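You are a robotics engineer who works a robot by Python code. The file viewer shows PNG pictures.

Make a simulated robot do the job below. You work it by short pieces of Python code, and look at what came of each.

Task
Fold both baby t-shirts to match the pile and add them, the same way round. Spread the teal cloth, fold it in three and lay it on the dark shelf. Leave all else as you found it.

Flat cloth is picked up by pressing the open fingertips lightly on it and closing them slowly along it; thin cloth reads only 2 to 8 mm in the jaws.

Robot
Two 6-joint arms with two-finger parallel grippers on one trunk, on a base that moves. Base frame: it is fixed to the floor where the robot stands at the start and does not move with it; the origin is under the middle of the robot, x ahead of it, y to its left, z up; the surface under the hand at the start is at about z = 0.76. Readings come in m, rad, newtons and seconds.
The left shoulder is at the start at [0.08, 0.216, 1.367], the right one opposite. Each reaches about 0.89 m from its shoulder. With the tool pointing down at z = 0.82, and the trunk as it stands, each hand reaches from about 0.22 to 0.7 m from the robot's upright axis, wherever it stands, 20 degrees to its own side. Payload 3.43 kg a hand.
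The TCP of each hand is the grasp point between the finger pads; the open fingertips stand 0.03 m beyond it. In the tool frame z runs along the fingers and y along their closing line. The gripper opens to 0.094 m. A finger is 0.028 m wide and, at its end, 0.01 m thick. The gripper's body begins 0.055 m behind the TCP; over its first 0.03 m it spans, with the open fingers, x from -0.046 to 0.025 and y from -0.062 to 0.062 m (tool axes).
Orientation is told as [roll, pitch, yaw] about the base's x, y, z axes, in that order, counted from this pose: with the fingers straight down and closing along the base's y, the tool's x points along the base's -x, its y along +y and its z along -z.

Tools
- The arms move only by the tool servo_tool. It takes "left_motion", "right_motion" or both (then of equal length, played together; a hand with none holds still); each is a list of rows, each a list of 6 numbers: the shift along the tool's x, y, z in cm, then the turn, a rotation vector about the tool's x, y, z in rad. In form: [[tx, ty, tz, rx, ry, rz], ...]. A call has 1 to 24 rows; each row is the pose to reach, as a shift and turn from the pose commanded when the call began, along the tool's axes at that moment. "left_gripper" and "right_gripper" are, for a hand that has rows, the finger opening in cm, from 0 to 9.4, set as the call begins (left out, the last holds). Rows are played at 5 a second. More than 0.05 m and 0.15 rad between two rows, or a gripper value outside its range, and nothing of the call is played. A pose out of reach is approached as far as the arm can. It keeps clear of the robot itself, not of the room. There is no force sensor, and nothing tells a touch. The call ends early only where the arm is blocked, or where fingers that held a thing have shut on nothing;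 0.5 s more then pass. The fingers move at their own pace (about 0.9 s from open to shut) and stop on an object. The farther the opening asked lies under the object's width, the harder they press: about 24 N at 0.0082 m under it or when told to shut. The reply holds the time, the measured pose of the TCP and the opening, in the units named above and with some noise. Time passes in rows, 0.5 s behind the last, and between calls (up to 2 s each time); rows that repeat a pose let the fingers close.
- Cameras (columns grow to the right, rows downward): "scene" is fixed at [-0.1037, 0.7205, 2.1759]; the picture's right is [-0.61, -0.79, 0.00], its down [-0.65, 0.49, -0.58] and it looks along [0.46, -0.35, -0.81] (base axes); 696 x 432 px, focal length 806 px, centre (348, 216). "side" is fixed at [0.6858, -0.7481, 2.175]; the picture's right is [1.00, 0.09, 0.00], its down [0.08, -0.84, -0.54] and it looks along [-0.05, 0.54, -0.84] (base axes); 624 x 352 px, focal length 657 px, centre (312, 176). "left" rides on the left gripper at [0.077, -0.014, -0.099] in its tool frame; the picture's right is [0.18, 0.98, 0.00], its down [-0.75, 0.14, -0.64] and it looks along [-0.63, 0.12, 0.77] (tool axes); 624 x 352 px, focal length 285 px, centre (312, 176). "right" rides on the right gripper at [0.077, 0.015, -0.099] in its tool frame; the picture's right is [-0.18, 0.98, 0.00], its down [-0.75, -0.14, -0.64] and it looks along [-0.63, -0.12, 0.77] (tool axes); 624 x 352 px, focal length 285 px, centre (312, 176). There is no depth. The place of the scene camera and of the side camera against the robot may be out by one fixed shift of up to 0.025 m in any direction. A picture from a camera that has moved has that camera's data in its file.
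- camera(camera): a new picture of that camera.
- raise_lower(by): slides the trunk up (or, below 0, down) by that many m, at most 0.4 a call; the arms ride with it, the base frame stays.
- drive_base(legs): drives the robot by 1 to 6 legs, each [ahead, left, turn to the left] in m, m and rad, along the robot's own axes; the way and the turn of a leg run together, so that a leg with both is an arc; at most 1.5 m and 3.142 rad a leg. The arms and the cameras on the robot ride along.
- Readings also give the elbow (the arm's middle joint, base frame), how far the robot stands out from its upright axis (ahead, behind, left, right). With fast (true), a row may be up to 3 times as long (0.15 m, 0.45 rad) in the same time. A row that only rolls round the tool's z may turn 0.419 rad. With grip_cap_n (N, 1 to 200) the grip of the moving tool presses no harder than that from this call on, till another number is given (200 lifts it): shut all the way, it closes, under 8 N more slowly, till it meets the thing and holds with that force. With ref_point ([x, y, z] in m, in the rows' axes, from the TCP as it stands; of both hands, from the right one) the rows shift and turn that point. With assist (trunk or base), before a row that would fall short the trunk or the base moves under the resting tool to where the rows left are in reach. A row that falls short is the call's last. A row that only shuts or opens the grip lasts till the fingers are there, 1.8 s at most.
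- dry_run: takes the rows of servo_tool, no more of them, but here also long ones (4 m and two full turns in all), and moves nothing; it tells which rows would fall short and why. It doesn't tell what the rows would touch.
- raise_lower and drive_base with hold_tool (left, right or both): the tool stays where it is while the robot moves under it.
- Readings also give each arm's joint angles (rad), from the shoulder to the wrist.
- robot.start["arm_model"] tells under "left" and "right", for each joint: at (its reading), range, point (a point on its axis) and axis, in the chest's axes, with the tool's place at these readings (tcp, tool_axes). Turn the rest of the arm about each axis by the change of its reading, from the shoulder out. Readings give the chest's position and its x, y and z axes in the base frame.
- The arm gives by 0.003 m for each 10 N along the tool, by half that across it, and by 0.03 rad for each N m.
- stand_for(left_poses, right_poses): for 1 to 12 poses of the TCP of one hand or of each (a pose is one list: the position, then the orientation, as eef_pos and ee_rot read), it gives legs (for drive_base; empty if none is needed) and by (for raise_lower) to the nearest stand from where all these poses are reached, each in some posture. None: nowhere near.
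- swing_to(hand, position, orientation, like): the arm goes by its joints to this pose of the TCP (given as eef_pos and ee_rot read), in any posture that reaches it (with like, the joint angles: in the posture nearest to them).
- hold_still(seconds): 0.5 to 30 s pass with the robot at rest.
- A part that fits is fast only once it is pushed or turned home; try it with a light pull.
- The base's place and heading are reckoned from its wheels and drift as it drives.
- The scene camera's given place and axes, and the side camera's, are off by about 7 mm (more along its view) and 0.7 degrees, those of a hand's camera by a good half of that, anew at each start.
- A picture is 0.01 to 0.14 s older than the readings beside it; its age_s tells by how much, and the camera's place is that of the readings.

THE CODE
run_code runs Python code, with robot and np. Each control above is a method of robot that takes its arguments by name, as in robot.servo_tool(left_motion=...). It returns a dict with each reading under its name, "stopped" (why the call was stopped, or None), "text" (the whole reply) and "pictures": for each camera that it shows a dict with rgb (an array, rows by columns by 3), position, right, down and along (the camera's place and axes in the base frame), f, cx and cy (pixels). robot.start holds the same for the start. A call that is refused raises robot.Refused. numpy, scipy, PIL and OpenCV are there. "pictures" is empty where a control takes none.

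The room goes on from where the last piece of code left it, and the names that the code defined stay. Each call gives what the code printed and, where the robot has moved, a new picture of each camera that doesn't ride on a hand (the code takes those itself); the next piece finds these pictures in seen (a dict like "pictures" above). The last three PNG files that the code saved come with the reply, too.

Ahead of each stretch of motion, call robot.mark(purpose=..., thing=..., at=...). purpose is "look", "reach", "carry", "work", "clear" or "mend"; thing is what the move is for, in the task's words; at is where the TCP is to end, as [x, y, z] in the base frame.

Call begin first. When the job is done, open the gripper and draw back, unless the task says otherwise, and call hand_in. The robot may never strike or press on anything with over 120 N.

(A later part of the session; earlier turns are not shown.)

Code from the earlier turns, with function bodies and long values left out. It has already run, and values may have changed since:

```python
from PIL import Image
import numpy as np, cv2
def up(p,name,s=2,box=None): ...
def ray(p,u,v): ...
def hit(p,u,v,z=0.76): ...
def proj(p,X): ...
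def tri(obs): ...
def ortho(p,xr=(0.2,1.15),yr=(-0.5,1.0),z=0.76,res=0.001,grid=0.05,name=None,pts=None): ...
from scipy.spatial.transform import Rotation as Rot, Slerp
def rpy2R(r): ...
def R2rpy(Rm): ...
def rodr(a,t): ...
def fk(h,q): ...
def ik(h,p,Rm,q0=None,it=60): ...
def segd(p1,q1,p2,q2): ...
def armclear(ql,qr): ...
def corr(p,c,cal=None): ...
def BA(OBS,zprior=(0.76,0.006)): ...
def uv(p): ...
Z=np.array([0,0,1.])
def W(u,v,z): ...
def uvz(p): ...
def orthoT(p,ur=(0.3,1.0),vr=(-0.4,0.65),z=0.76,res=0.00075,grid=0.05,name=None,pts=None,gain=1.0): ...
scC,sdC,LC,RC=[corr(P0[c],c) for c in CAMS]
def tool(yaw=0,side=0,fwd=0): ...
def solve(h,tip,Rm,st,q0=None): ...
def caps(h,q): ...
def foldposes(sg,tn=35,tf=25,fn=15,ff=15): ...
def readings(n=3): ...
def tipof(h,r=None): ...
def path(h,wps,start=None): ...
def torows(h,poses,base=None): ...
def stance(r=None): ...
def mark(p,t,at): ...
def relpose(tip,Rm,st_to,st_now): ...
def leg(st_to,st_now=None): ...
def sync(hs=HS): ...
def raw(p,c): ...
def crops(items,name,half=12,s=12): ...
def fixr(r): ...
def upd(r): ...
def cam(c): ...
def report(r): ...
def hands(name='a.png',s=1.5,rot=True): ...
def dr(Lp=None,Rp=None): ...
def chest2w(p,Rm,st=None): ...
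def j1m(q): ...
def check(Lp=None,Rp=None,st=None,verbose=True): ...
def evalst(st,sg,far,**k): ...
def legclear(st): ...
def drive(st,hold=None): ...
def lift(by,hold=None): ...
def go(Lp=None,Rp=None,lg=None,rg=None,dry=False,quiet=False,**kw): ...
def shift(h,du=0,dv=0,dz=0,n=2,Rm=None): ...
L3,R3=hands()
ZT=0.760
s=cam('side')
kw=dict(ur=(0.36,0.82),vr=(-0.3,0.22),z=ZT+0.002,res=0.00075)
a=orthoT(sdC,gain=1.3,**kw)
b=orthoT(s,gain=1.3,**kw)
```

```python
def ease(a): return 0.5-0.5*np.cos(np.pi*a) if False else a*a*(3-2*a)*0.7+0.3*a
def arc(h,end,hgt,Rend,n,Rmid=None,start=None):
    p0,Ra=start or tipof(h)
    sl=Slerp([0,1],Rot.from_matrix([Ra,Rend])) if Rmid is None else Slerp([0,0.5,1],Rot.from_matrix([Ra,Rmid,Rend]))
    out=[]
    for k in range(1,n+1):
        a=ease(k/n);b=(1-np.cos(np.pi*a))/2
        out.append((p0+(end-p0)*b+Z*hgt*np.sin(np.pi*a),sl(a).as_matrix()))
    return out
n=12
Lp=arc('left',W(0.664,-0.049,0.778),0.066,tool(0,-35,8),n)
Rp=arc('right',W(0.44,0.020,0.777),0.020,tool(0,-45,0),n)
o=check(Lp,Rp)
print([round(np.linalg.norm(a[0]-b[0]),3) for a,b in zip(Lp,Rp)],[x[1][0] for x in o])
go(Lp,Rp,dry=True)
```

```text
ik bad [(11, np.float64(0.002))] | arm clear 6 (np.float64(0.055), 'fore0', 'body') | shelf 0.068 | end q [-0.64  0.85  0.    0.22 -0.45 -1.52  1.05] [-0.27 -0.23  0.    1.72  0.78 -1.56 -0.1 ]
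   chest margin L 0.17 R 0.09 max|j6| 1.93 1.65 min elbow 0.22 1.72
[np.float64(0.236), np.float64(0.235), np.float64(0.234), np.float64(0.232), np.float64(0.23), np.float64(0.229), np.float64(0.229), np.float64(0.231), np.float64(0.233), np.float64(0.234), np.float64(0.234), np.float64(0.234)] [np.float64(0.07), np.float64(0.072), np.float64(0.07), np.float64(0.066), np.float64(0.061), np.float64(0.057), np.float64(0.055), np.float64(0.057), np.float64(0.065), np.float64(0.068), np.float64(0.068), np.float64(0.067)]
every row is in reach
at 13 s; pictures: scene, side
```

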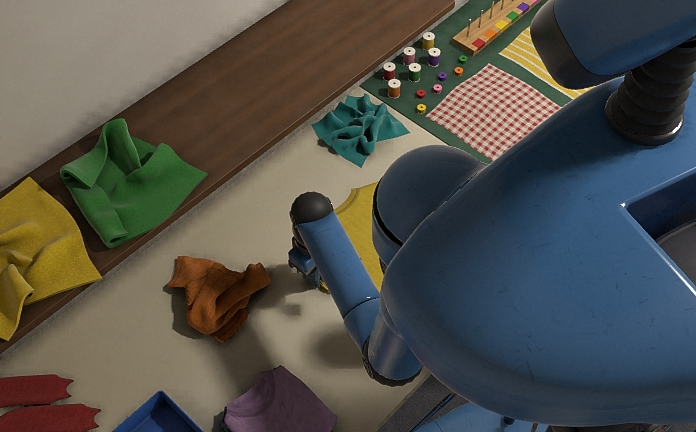

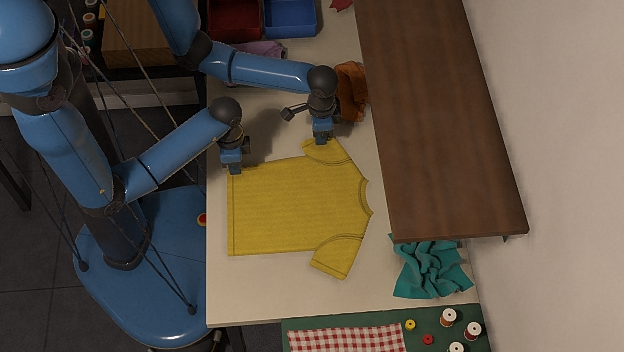

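```python
Lp=arc('left',W(0.664,-0.049,0.779),0.066,tool(0,-30,15),n)
o=check(Lp,Rp)
mark('work','yellow baby t-shirt, fold left side in',Lp[-1][0]-0.03*Lp[-1][1][:,2])
r=go(Lp,Rp)
L3,R3=hands()
s=cam('side');up(s,'b.png',6,(200,110,420,300))
```

```text
ik bad [] | arm clear 11 (np.float64(0.051), 'cam', 'body') | shelf 0.077 | end q [-0.66  0.56  0.    0.79 -0.5  -1.65  0.96] [-0.27 -0.23  0.    1.72  0.78 -1.56 -0.1 ]
   chest margin L 0.18 R 0.09 max|j6| 1.88 1.65 min elbow 0.79 1.72
left tip [ 0.6631 -0.0486  0.7799] err mm [-0.9  0.4  0.9] gap 0.0032
right tip [0.4391 0.0207 0.7775] err mm [-0.9  0.7  0.5] gap 0.0035
t 15.4 stopped None stance [  0.17    0.099 -18.963   1.367]
at 16 s; pictures: scene, side, a.png, b.png
```

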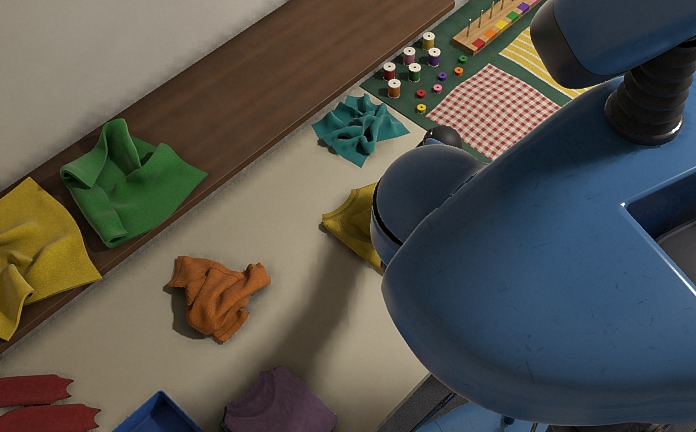

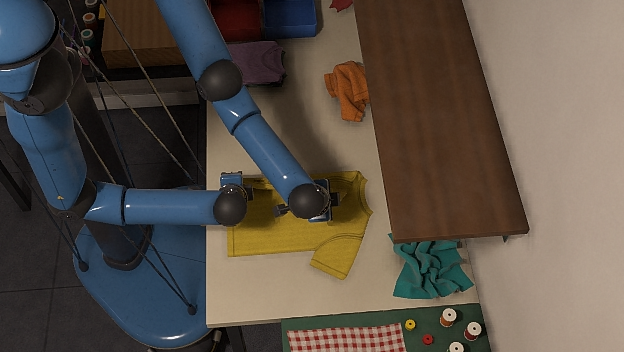

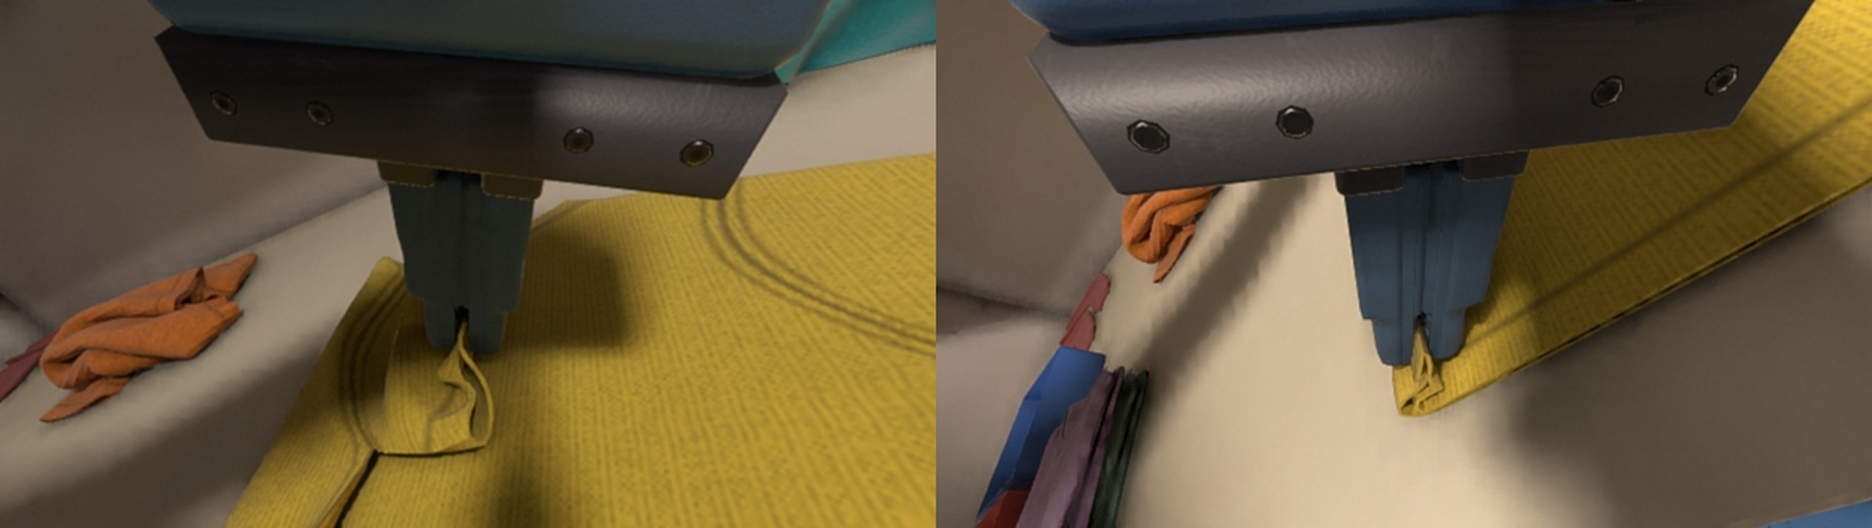

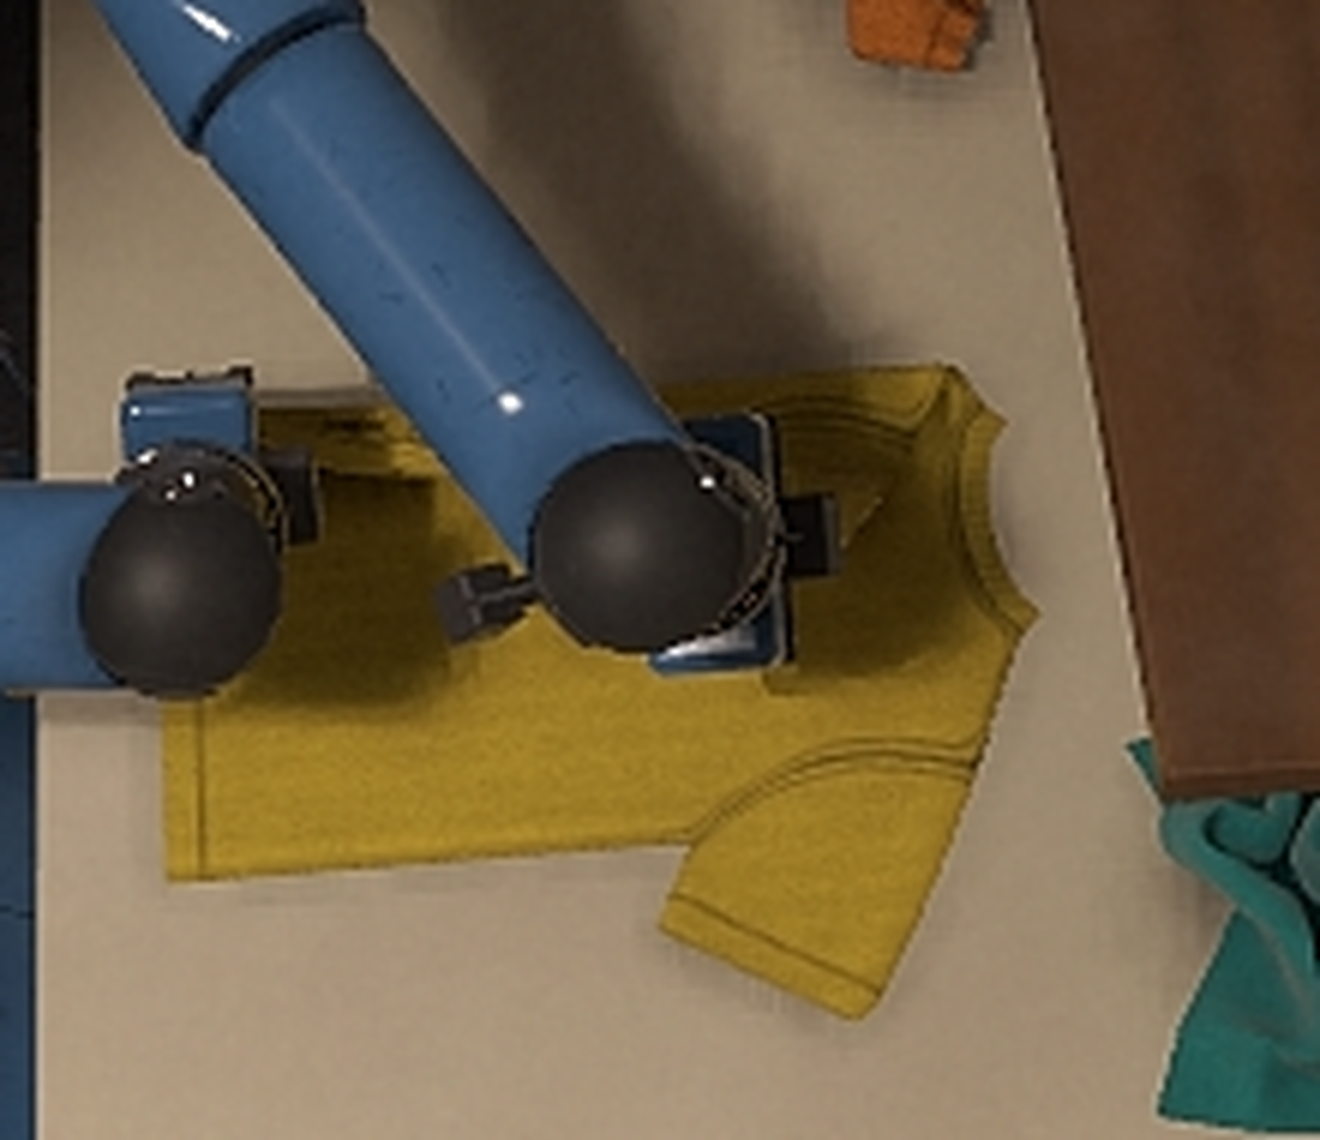

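```python
kw=dict(ur=(0.36,0.82),vr=(-0.3,0.15),z=ZT+0.006,res=0.0007)
Image.fromarray(np.hstack([orthoT(s,gain=1.4,**kw),orthoT(L3,gain=1.4,**kw)])).save('a.png')
def zoomtips(a,b,name='b.png',s=4.5):
    ims=[np.ascontiguousarray(p['rgb'][::-1,::-1][170:340,230:400]) for p in (a,b)]
    up(np.clip(np.hstack(ims)*1.3,0,255).astype(np.uint8),name,s)
zoomtips(L3,R3)
```

```text
at 16 s; pictures: a.png, b.png
```

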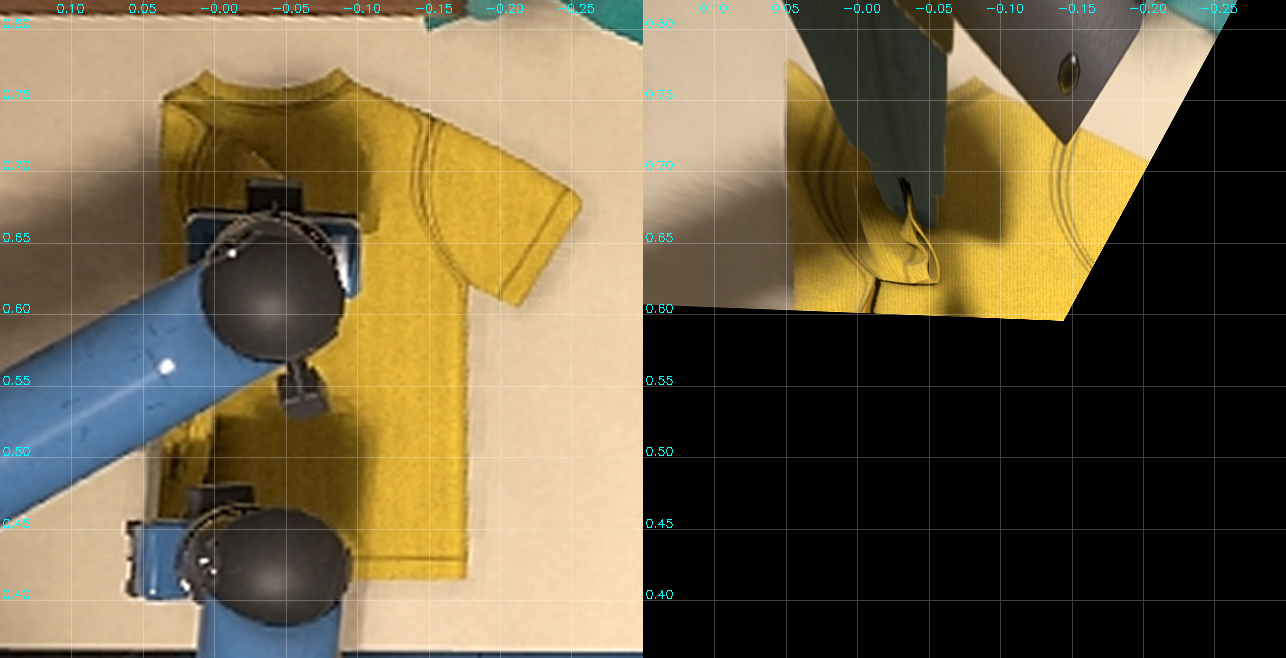

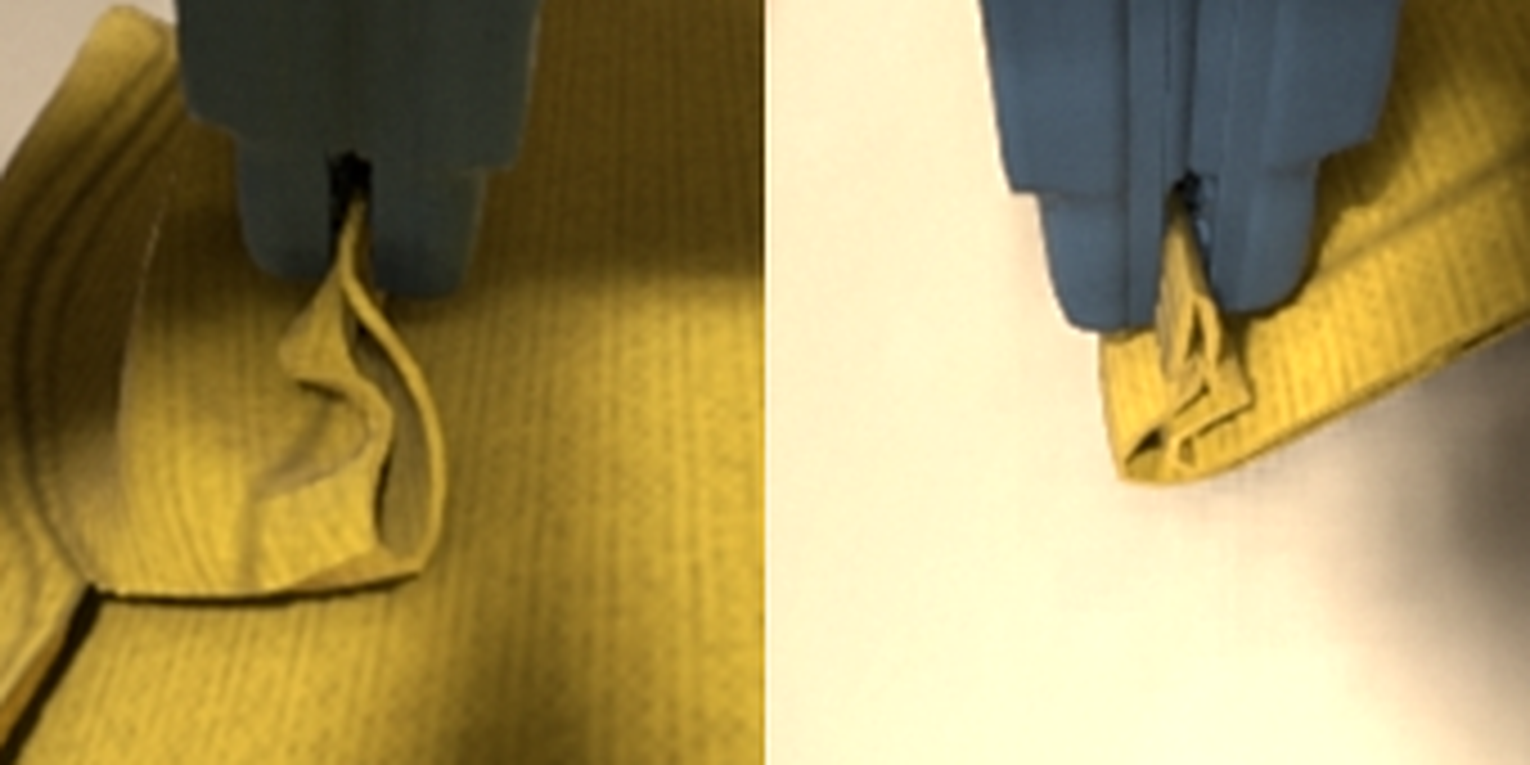

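```python
mark('clear','yellow baby t-shirt, left side',tipof('left')[0]+0.03*Z)
r=go(shift('left',0,-0.006,0.006,2),shift('right',0,-0.004,0.009,2),lg=3.0,rg=3.0)
L3,R3=hands();zoomtips(L3,R3)
```

```text
left tip [ 0.6629 -0.0546  0.7855] err mm [-1.1  0.4  0.5] gap 0.0302
right tip [0.4391 0.0168 0.7862] err mm [-0.9  0.8  0.2] gap 0.0295
t 16.9 stopped None stance [  0.17    0.1   -18.963   1.367]
at 17 s; pictures: scene, side, a.png, b.png
```

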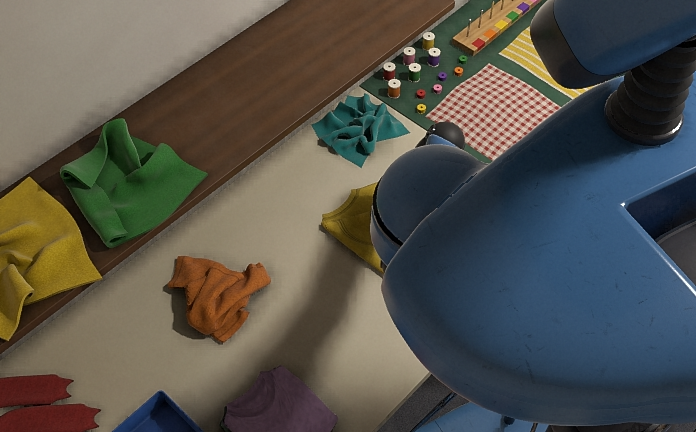

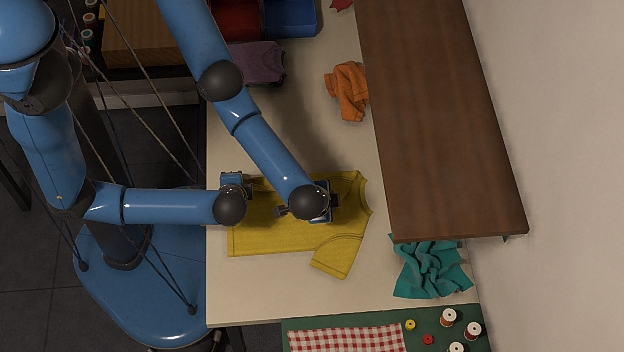

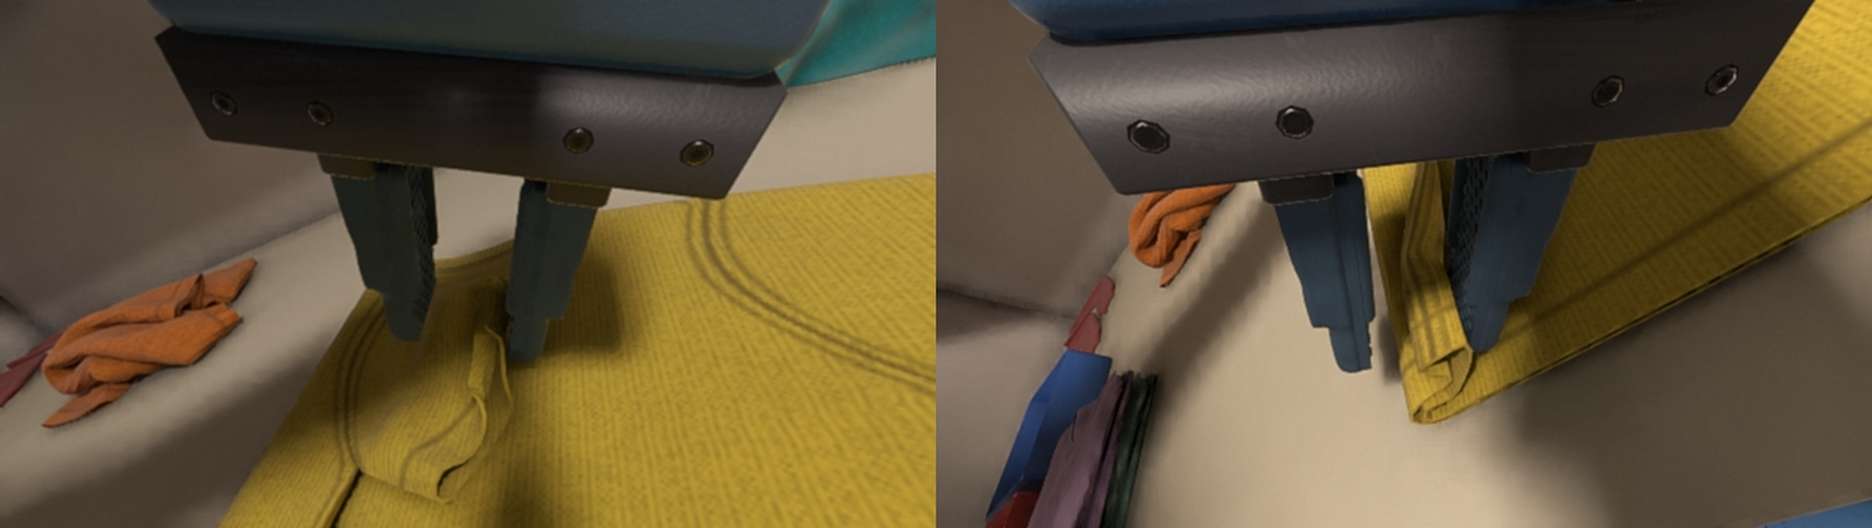

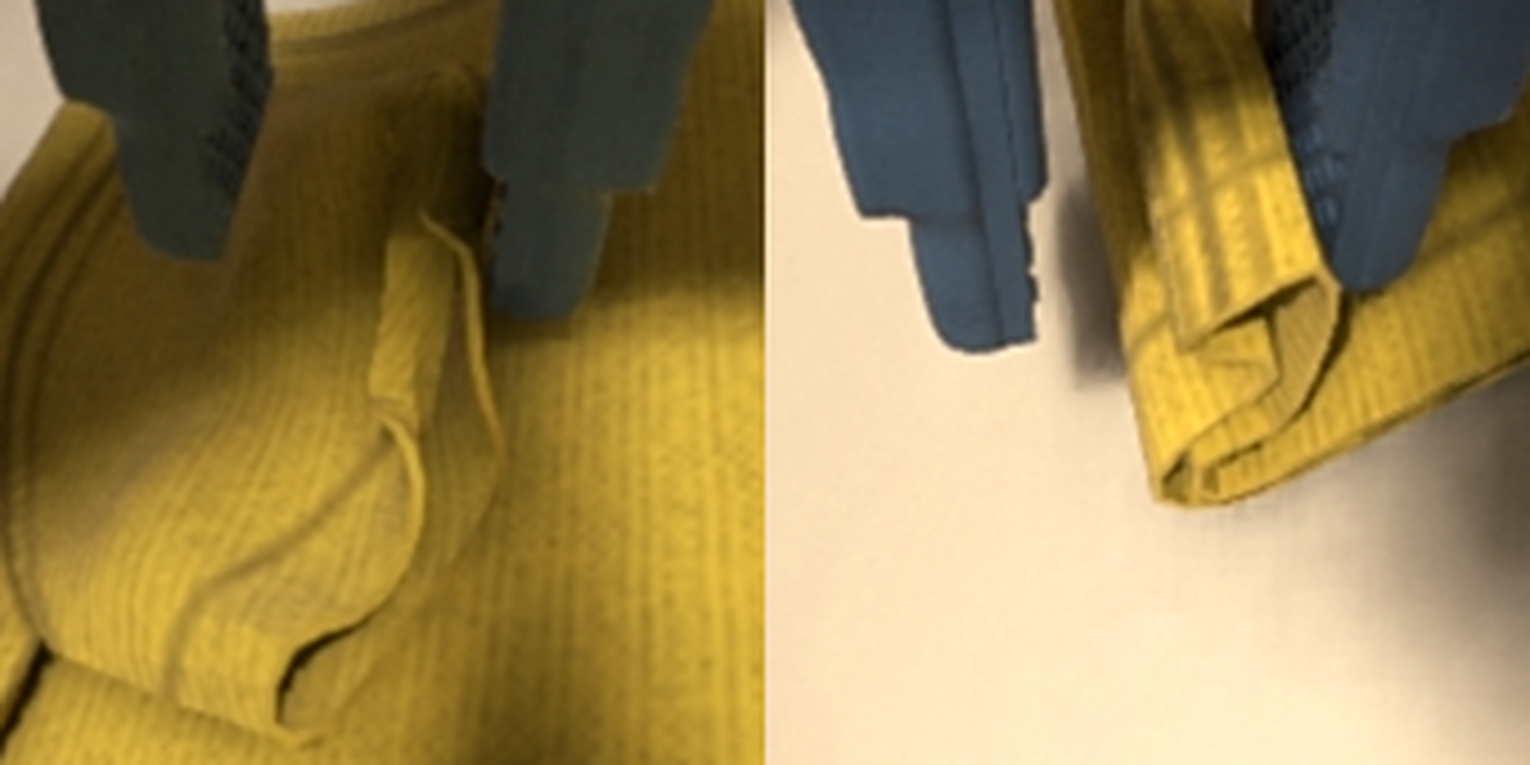

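```python
def evalpaths(Lp,Rp,st,step=2):
    q={'left':None,'right':None};cl=9;jm=9;el=9;j6=0
    n=len(Lp or Rp)
    for i in sorted(set(list(range(0,n,step))+[n-1])):
        for h,ps in (('left',Lp),('right',Rp)):
            if not ps: continue
            q[h],e=solve(h,*ps[i],st,q[h])
            if e>1e-3: return None
            jm=min(jm,j1m(q[h]));el=min(el,q[h][3]);j6=max(j6,abs(q[h][5]))
        if Lp and Rp: cl=min(cl,armclear(q['left'],q['right'])[0])
    return tuple(round(float(x),3) for x in (cl,jm,el,j6))
def score(e): return -9 if e is None else min(e[0]/0.04,e[1]/0.06,(e[2]-0.3)/0.35,(2.007-e[3])/0.05)
vc=-0.040
g2l=(W(0.66,-0.232,0.76),tool(0,0,0));g2r=(W(0.439,-0.156,0.76),tool())
A=[g2l]+arc('left',W(0.66,-0.02,0.785),0.066,tool(0,30,10),8,start=g2l)
B=[g2r]+arc('right',W(0.439,-0.098,0.777),0.02,tool(0,30,-5),8,start=g2r)
res=[]
for ub in [0.14,0.17,0.2]:
  for vb in [0.02,0.05,0.08,0.1]:
    for hd in [-32,-26,-19,-13]:
      if legclear((ub,vb,hd))<0.03: continue
      for zc in [1.22,1.26,1.3,1.34]:
        e=evalpaths(A,B,(ub,vb,hd,zc));res.append((round(score(e),2),(ub,vb,hd,zc),e))
res.sort(key=lambda x:-x[0])
for r_ in res[:12]:print(r_)
```

```text
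(1.0, (0.17, 0.1, -32, 1.34), (0.05, 0.063, 0.735, 1.957))
(0.65, (0.14, 0.1, -32, 1.34), (0.046, 0.05, 0.526, 1.931))
(0.54, (0.2, 0.1, -32, 1.34), (0.05, 0.043, 0.871, 1.98))
(0.22, (0.17, 0.1, -26, 1.34), (0.05, 0.145, 0.378, 1.979))
(0.14, (0.17, 0.08, -26, 1.34), (0.049, 0.093, 0.657, 2.0))
(0.14, (0.2, 0.1, -26, 1.34), (0.05, 0.107, 0.65, 2.0))
(0.13, (0.14, 0.08, -26, 1.34), (0.041, 0.093, 0.347, 1.973))
(0.05, (0.14, 0.05, -26, 1.34), (0.032, 0.003, 0.724, 1.995))
(0.02, (0.17, 0.08, -32, 1.34), (0.049, 0.001, 0.877, 1.976))
(-0.13, (0.14, 0.08, -32, 1.34), (0.04, -0.008, 0.727, 1.947))
(-0.17, (0.2, 0.08, -32, 1.34), (0.05, -0.01, 0.992, 2.001))
(-1.5, (0.17, 0.05, -32, 1.34), (0.042, -0.09, 1.044, 1.999))
at 17 s; pictures: none, as the robot has not moved
```

```python
ST2=(0.17,0.1,-32,1.34)
s0=stance()
a=relpose(W(0.66,-0.232,0.80),tool(),ST2,s0);b=relpose(W(0.439,-0.150,0.79),tool(),ST2,s0)
print(uvz(a[0]),uvz(b[0]))
Lp=path('left',[(4,W(0.668,-0.088,0.778),tool(0,-12,12)),(6,W(0.672,-0.115,0.778),tool(4,-4,10)),(10,*a)])
Rp=path('right',[(4,W(0.44,-0.010,0.779),tool(0,-20,0)),(6,W(0.442,-0.04,0.774),tool(3,-6,0)),(10,*b)])
check(Lp,Rp);go(Lp,Rp,dry=True)
```

```text
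[ 0.7224 -0.1132  0.8272] [ 0.4886 -0.0831  0.8172]
ik bad [] | arm clear 5 (np.float64(0.028), 'fore', 'wrist') | shelf 0.017 | end q [-0.43  0.64  0.    0.93  0.   -1.57  0.99] [-0.48 -0.1   0.    1.94  0.   -1.84 -0.08]
   chest margin L 0.18 R 0.48 max|j6| 1.65 1.84 min elbow 0.82 1.78
every row is in reach
at 17 s; pictures: scene, side
```

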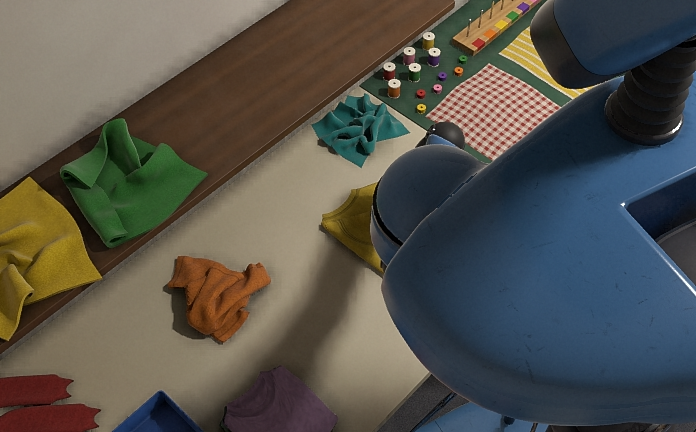

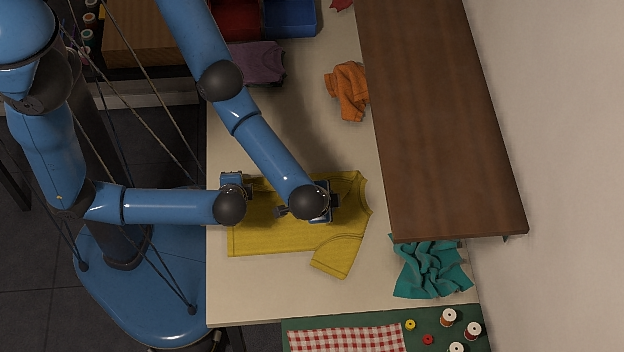

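```python
a=(W(0.70,-0.13,0.825),tool(12,0,8))
Lp=path('left',[(4,W(0.668,-0.088,0.778),tool(0,-12,12)),(6,W(0.672,-0.115,0.778),tool(4,-4,10)),(9,*a)])
Rp=path('right',[(4,W(0.44,-0.010,0.780),tool(0,-24,0)),(6,W(0.442,-0.04,0.775),tool(3,-13,0)),(9,W(0.48,-0.085,0.817),tool(13,0,0))])
check(Lp,Rp)
mark('reach','yellow baby t-shirt, right sleeve and hem',W(0.66,-0.232,0.79))
r=go(Lp,Rp,lg=4.2,rg=4.0)
L3,R3=hands()
drive(ST2);lift(-0.027)
L4,R4=hands('b.png');s=cam('side')
kw=dict(ur=(0.36,0.82),vr=(-0.3,0.1),z=ZT+0.003,res=0.0007)
Image.fromarray(np.hstack([orthoT(p,gain=g,**kw) for p,g in ((s,1.4),(L4,1.2),(R4,1))])).save('c.png')
```

```text
ik bad [] | arm clear 8 (np.float64(0.031), 'fore', 'wrist') | shelf 0.054 | end q [-0.53  0.54  0.    1.08 -0.11 -1.54  1.07] [-0.48 -0.12  0.    1.96  0.   -1.84 -0.08]
   chest margin L 0.18 R 0.57 max|j6| 1.65 1.84 min elbow 0.82 1.78
left tip [ 0.6991 -0.1295  0.826 ] err mm [-0.9  0.5  1. ] gap 0.0423
right tip [ 0.4793 -0.0846  0.8179] err mm [-0.7  0.4  0.9] gap 0.0395
t 19.2 stopped None stance [  0.17    0.099 -18.963   1.367]
left tip [ 0.6332 -0.2431  0.8255] err mm [0. 0. 0.] gap 0.0423
right tip [ 0.4293 -0.1495  0.8175] err mm [0. 0. 0.] gap 0.0395
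t 20.5 stopped None stance [  0.171   0.1   -32.166   1.367]
left tip [ 0.6323 -0.2435  0.7993] err mm [0. 0. 0.] gap 0.0423
right tip [ 0.4286 -0.15    0.7909] err mm [0. 0. 0.] gap 0.0395
t 21.6 stopped None stance [  0.17    0.1   -32.179   1.34 ]
at 22 s; pictures: scene, side, a.png, b.png, c.png
```

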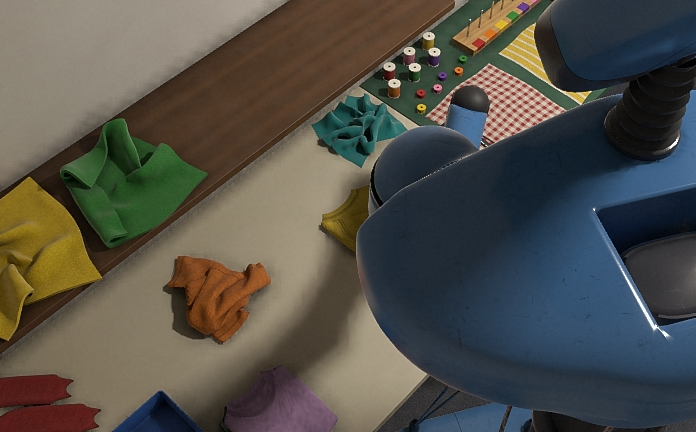

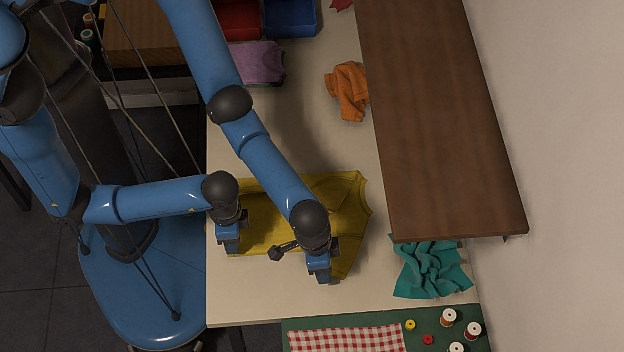

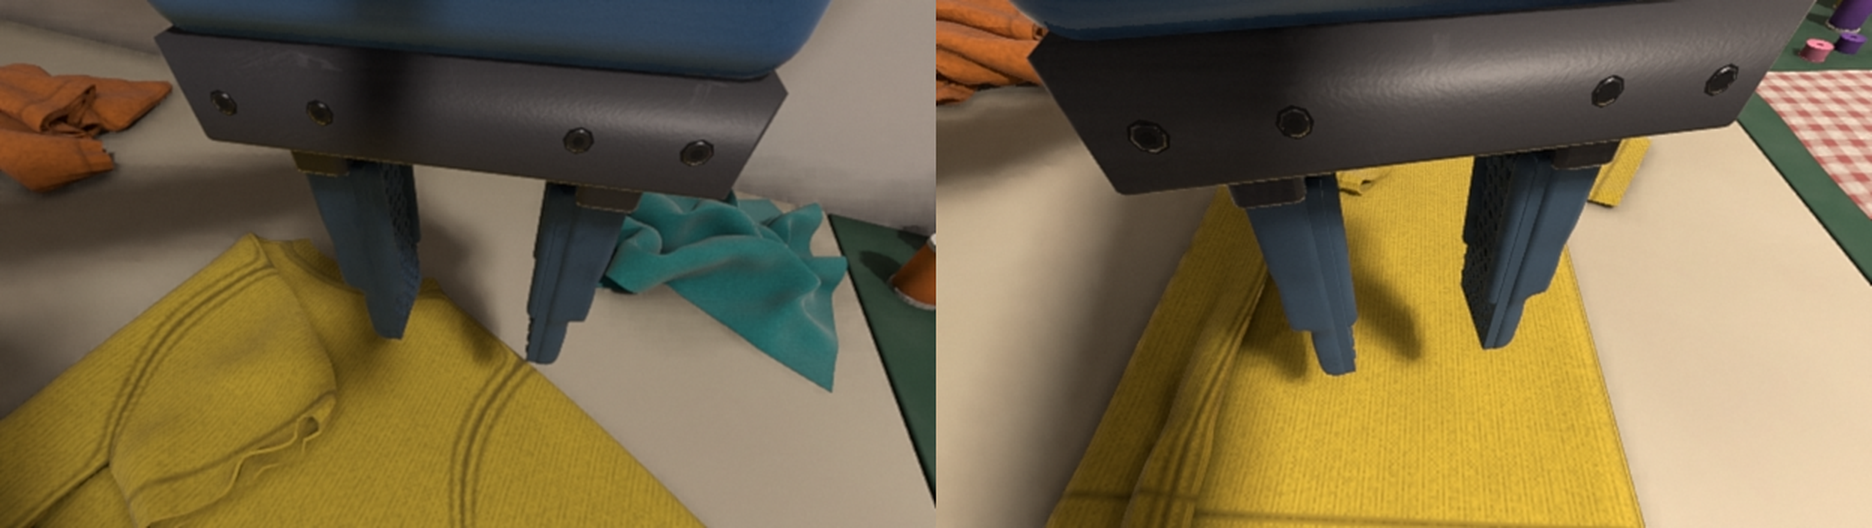

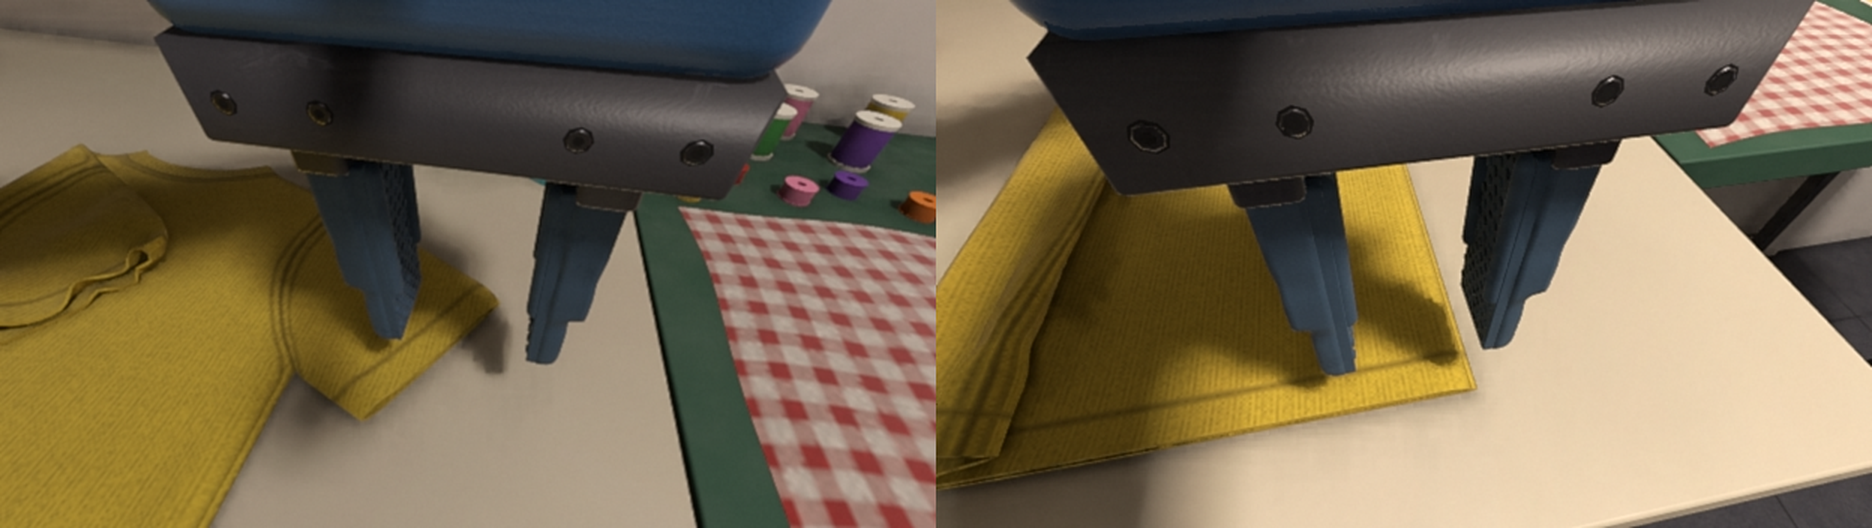

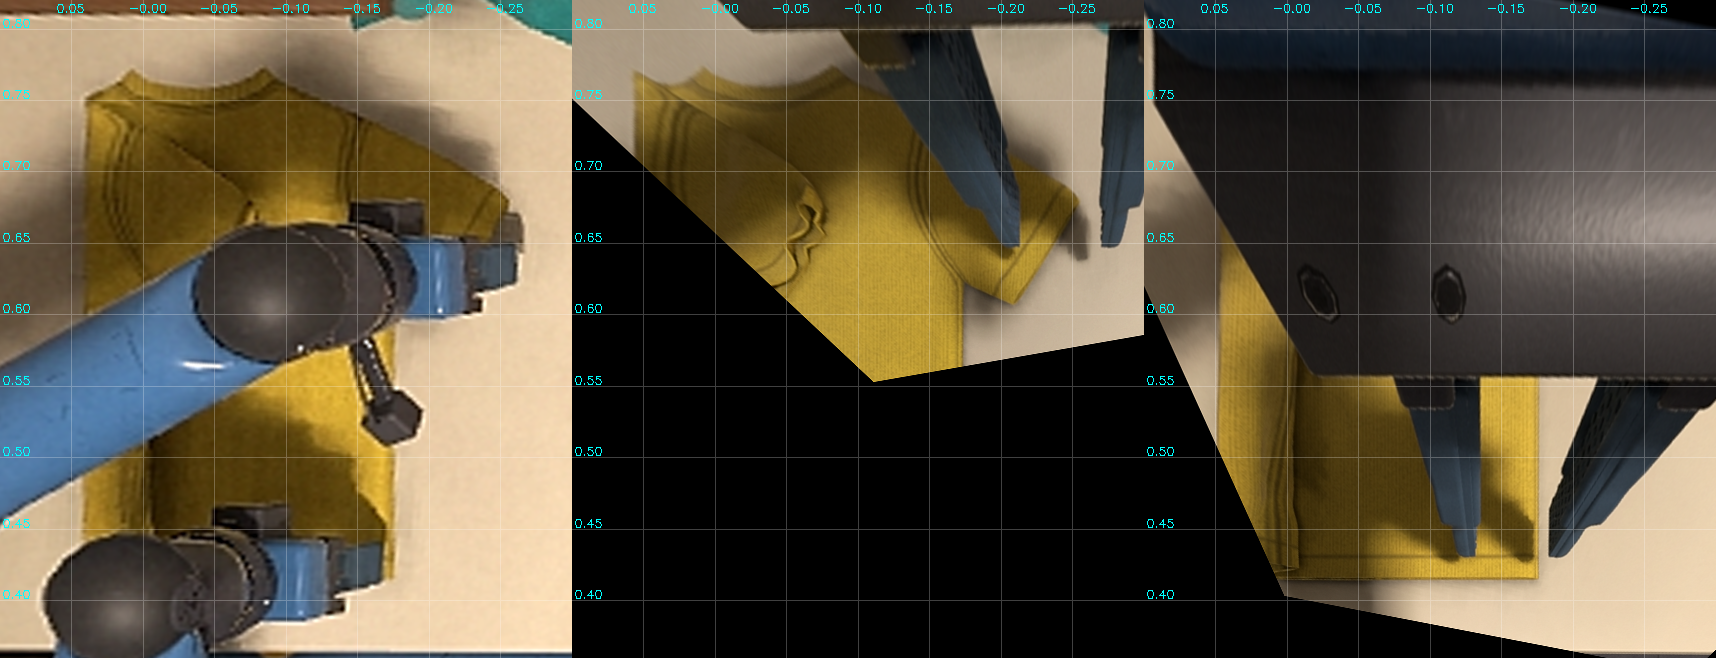

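```python
gl=(W(0.663,-0.235,0.760),tool());gr=(W(0.438,-0.167,0.760),tool())
Lp=path('left',[(3,gl[0]+0.012*Z,gl[1]),(6,*gl)]);Rp=path('right',[(3,gr[0]+0.012*Z,gr[1]),(6,*gr)])
check(Lp,Rp)
r=go(Lp,Rp)
L3,R3=hands()
r=go(shift('left',0,0.010,0,1),shift('right',0,0.0095,0,1),lg=2.2,rg=2.0,quiet=True)
r=go(shift('left',0,0.008,0.0005,1),shift('right',0,0.007,0.0005,1),lg=0,rg=0)
L4,R4=hands('b.png');s=cam('side')
Image.fromarray(np.hstack([orthoT(p,gain=g,**kw) for p,g in ((s,1.4),(L4,1.2),(R4,1))])).save('c.png')
```

```text
ik bad [] | arm clear 0 (np.float64(0.041), 'fore', 'wrist') | shelf 0.095 | end q [-0.43  0.7   0.    0.7   0.   -1.4   0.99] [-0.43 -0.1   0.    1.85 -0.   -1.75 -0.13]
   chest margin L 0.34 R 0.58 max|j6| 1.53 1.83 min elbow 0.70 1.85
left tip [ 0.6638 -0.2352  0.7622] err mm [ 0.8 -0.2  2.2] gap 0.0425
right tip [ 0.4383 -0.1669  0.7619] err mm [0.3 0.1 1.9] gap 0.0393
t 23.0 stopped None stance [  0.169   0.1   -32.179   1.341]
left tip [ 0.6632 -0.2178  0.7624] err mm [ 0.2 -0.8  1.9] gap 0.004
right tip [ 0.4384 -0.1501  0.762 ] err mm [0.4 0.4 1.5] gap 0.003
t 25.0 stopped None stance [  0.169   0.1   -32.179   1.34 ]
at 25 s; pictures: scene, side, a.png, b.png, c.png
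```

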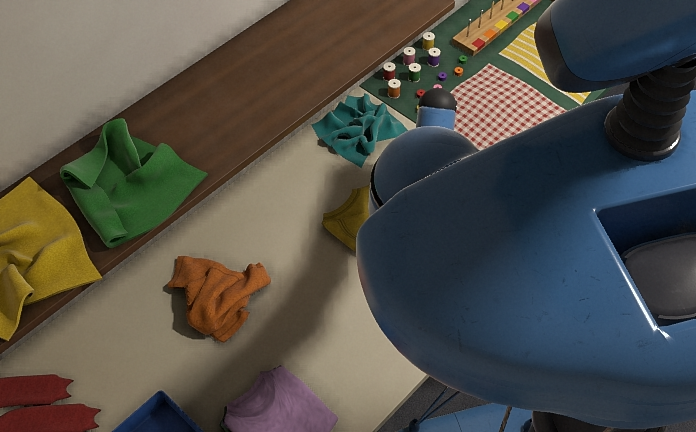

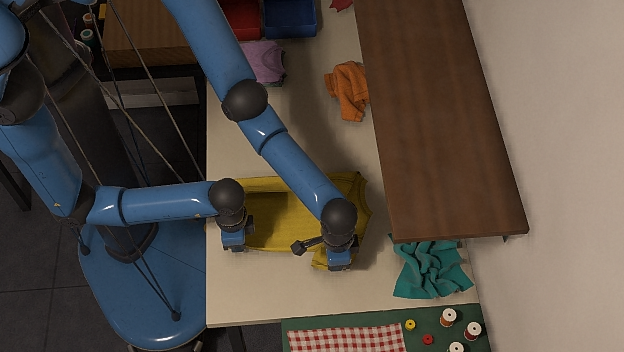

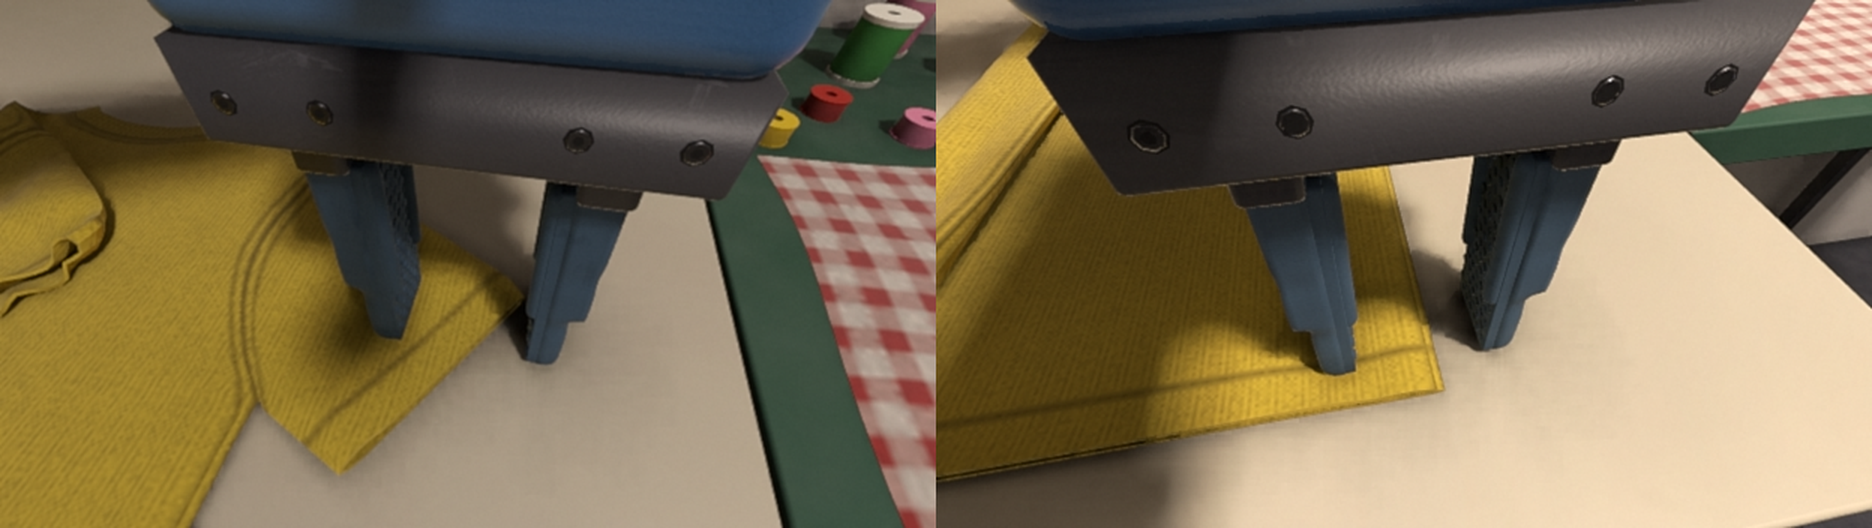

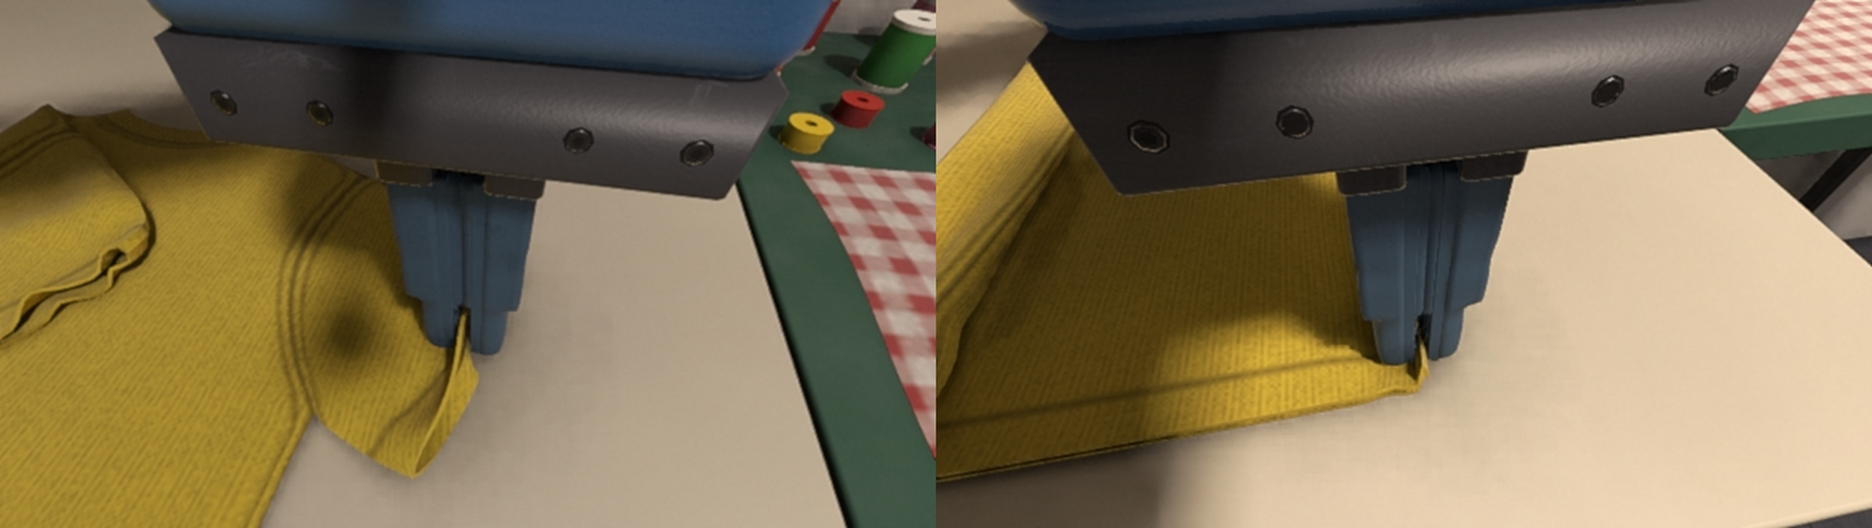

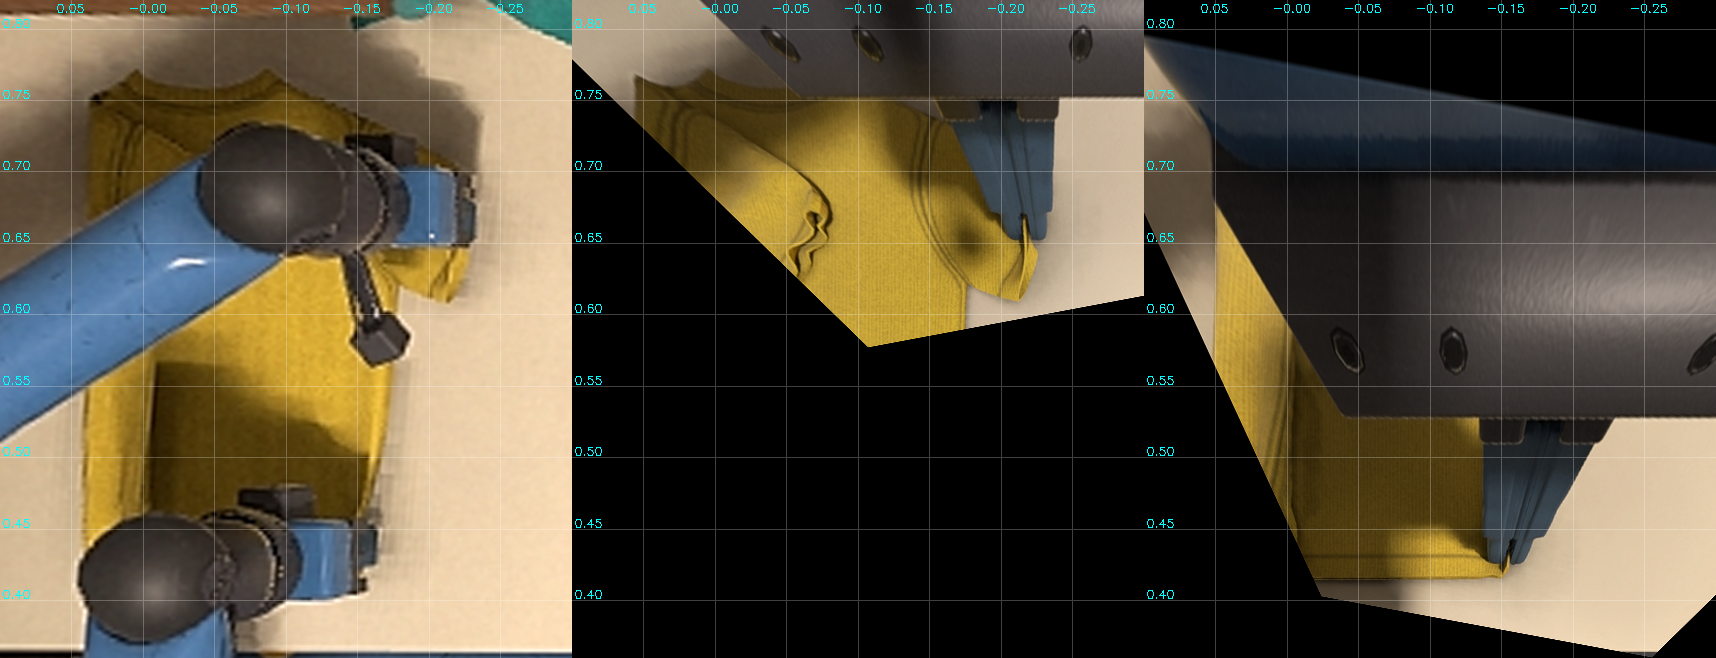

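```python
n=12
Lp=arc('left',W(0.663,-0.028,0.789),0.062,tool(0,38,8),n)
Rp=arc('right',W(0.438,-0.090,0.777),0.020,tool(0,29,-8),n)
o=check(Lp,Rp)
go(Lp,Rp,dry=True)
```

```text
ik bad [] | arm clear 8 (np.float64(0.05), 'cam', 'wrist') | shelf 0.07 | end q [ 0.14 -0.14  0.    1.81  0.55 -1.27  0.41] [-0.96  0.06  0.    1.62 -0.44 -2.    0.32]
   chest margin L 0.43 R 0.04 max|j6| 1.62 2.00 min elbow 0.92 1.62
every row is in reach
at 25 s; pictures: scene, side
```

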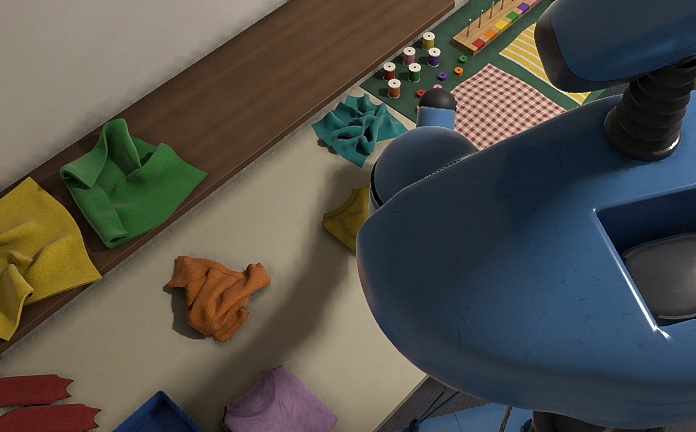

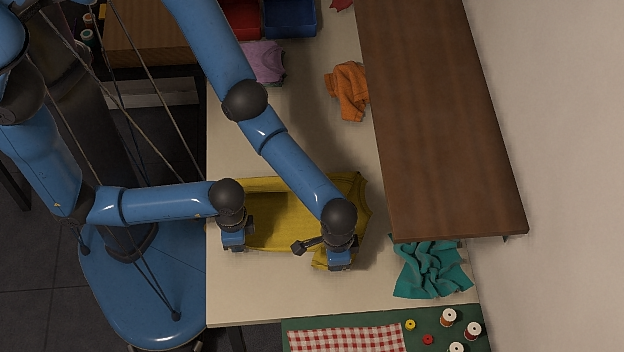

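```python
Rp=arc('right',W(0.438,-0.090,0.777),0.020,tool(0,28,-6),n)
mark('work','yellow baby t-shirt, fold right side in',Lp[-1][0]-0.03*Lp[-1][1][:,2])
r=go(Lp,Rp)
L4,R4=hands();s=cam('side');zoomtips(L4,R4)
Image.fromarray(np.hstack([orthoT(p,gain=g,**kw) for p,g in ((s,1.4),(L4,1.2),(R4,1))])).save('c.png')
```

```text
left tip [ 0.663  -0.0279  0.789 ] err mm [-0.   0.1 -0. ] gap 0.0035
right tip [ 0.4385 -0.0897  0.7763] err mm [ 0.5  0.3 -0.7] gap 0.003
t 27.9 stopped None stance [  0.17    0.1   -32.179   1.34 ]
at 28 s; pictures: scene, side, a.png, b.png, c.png
```

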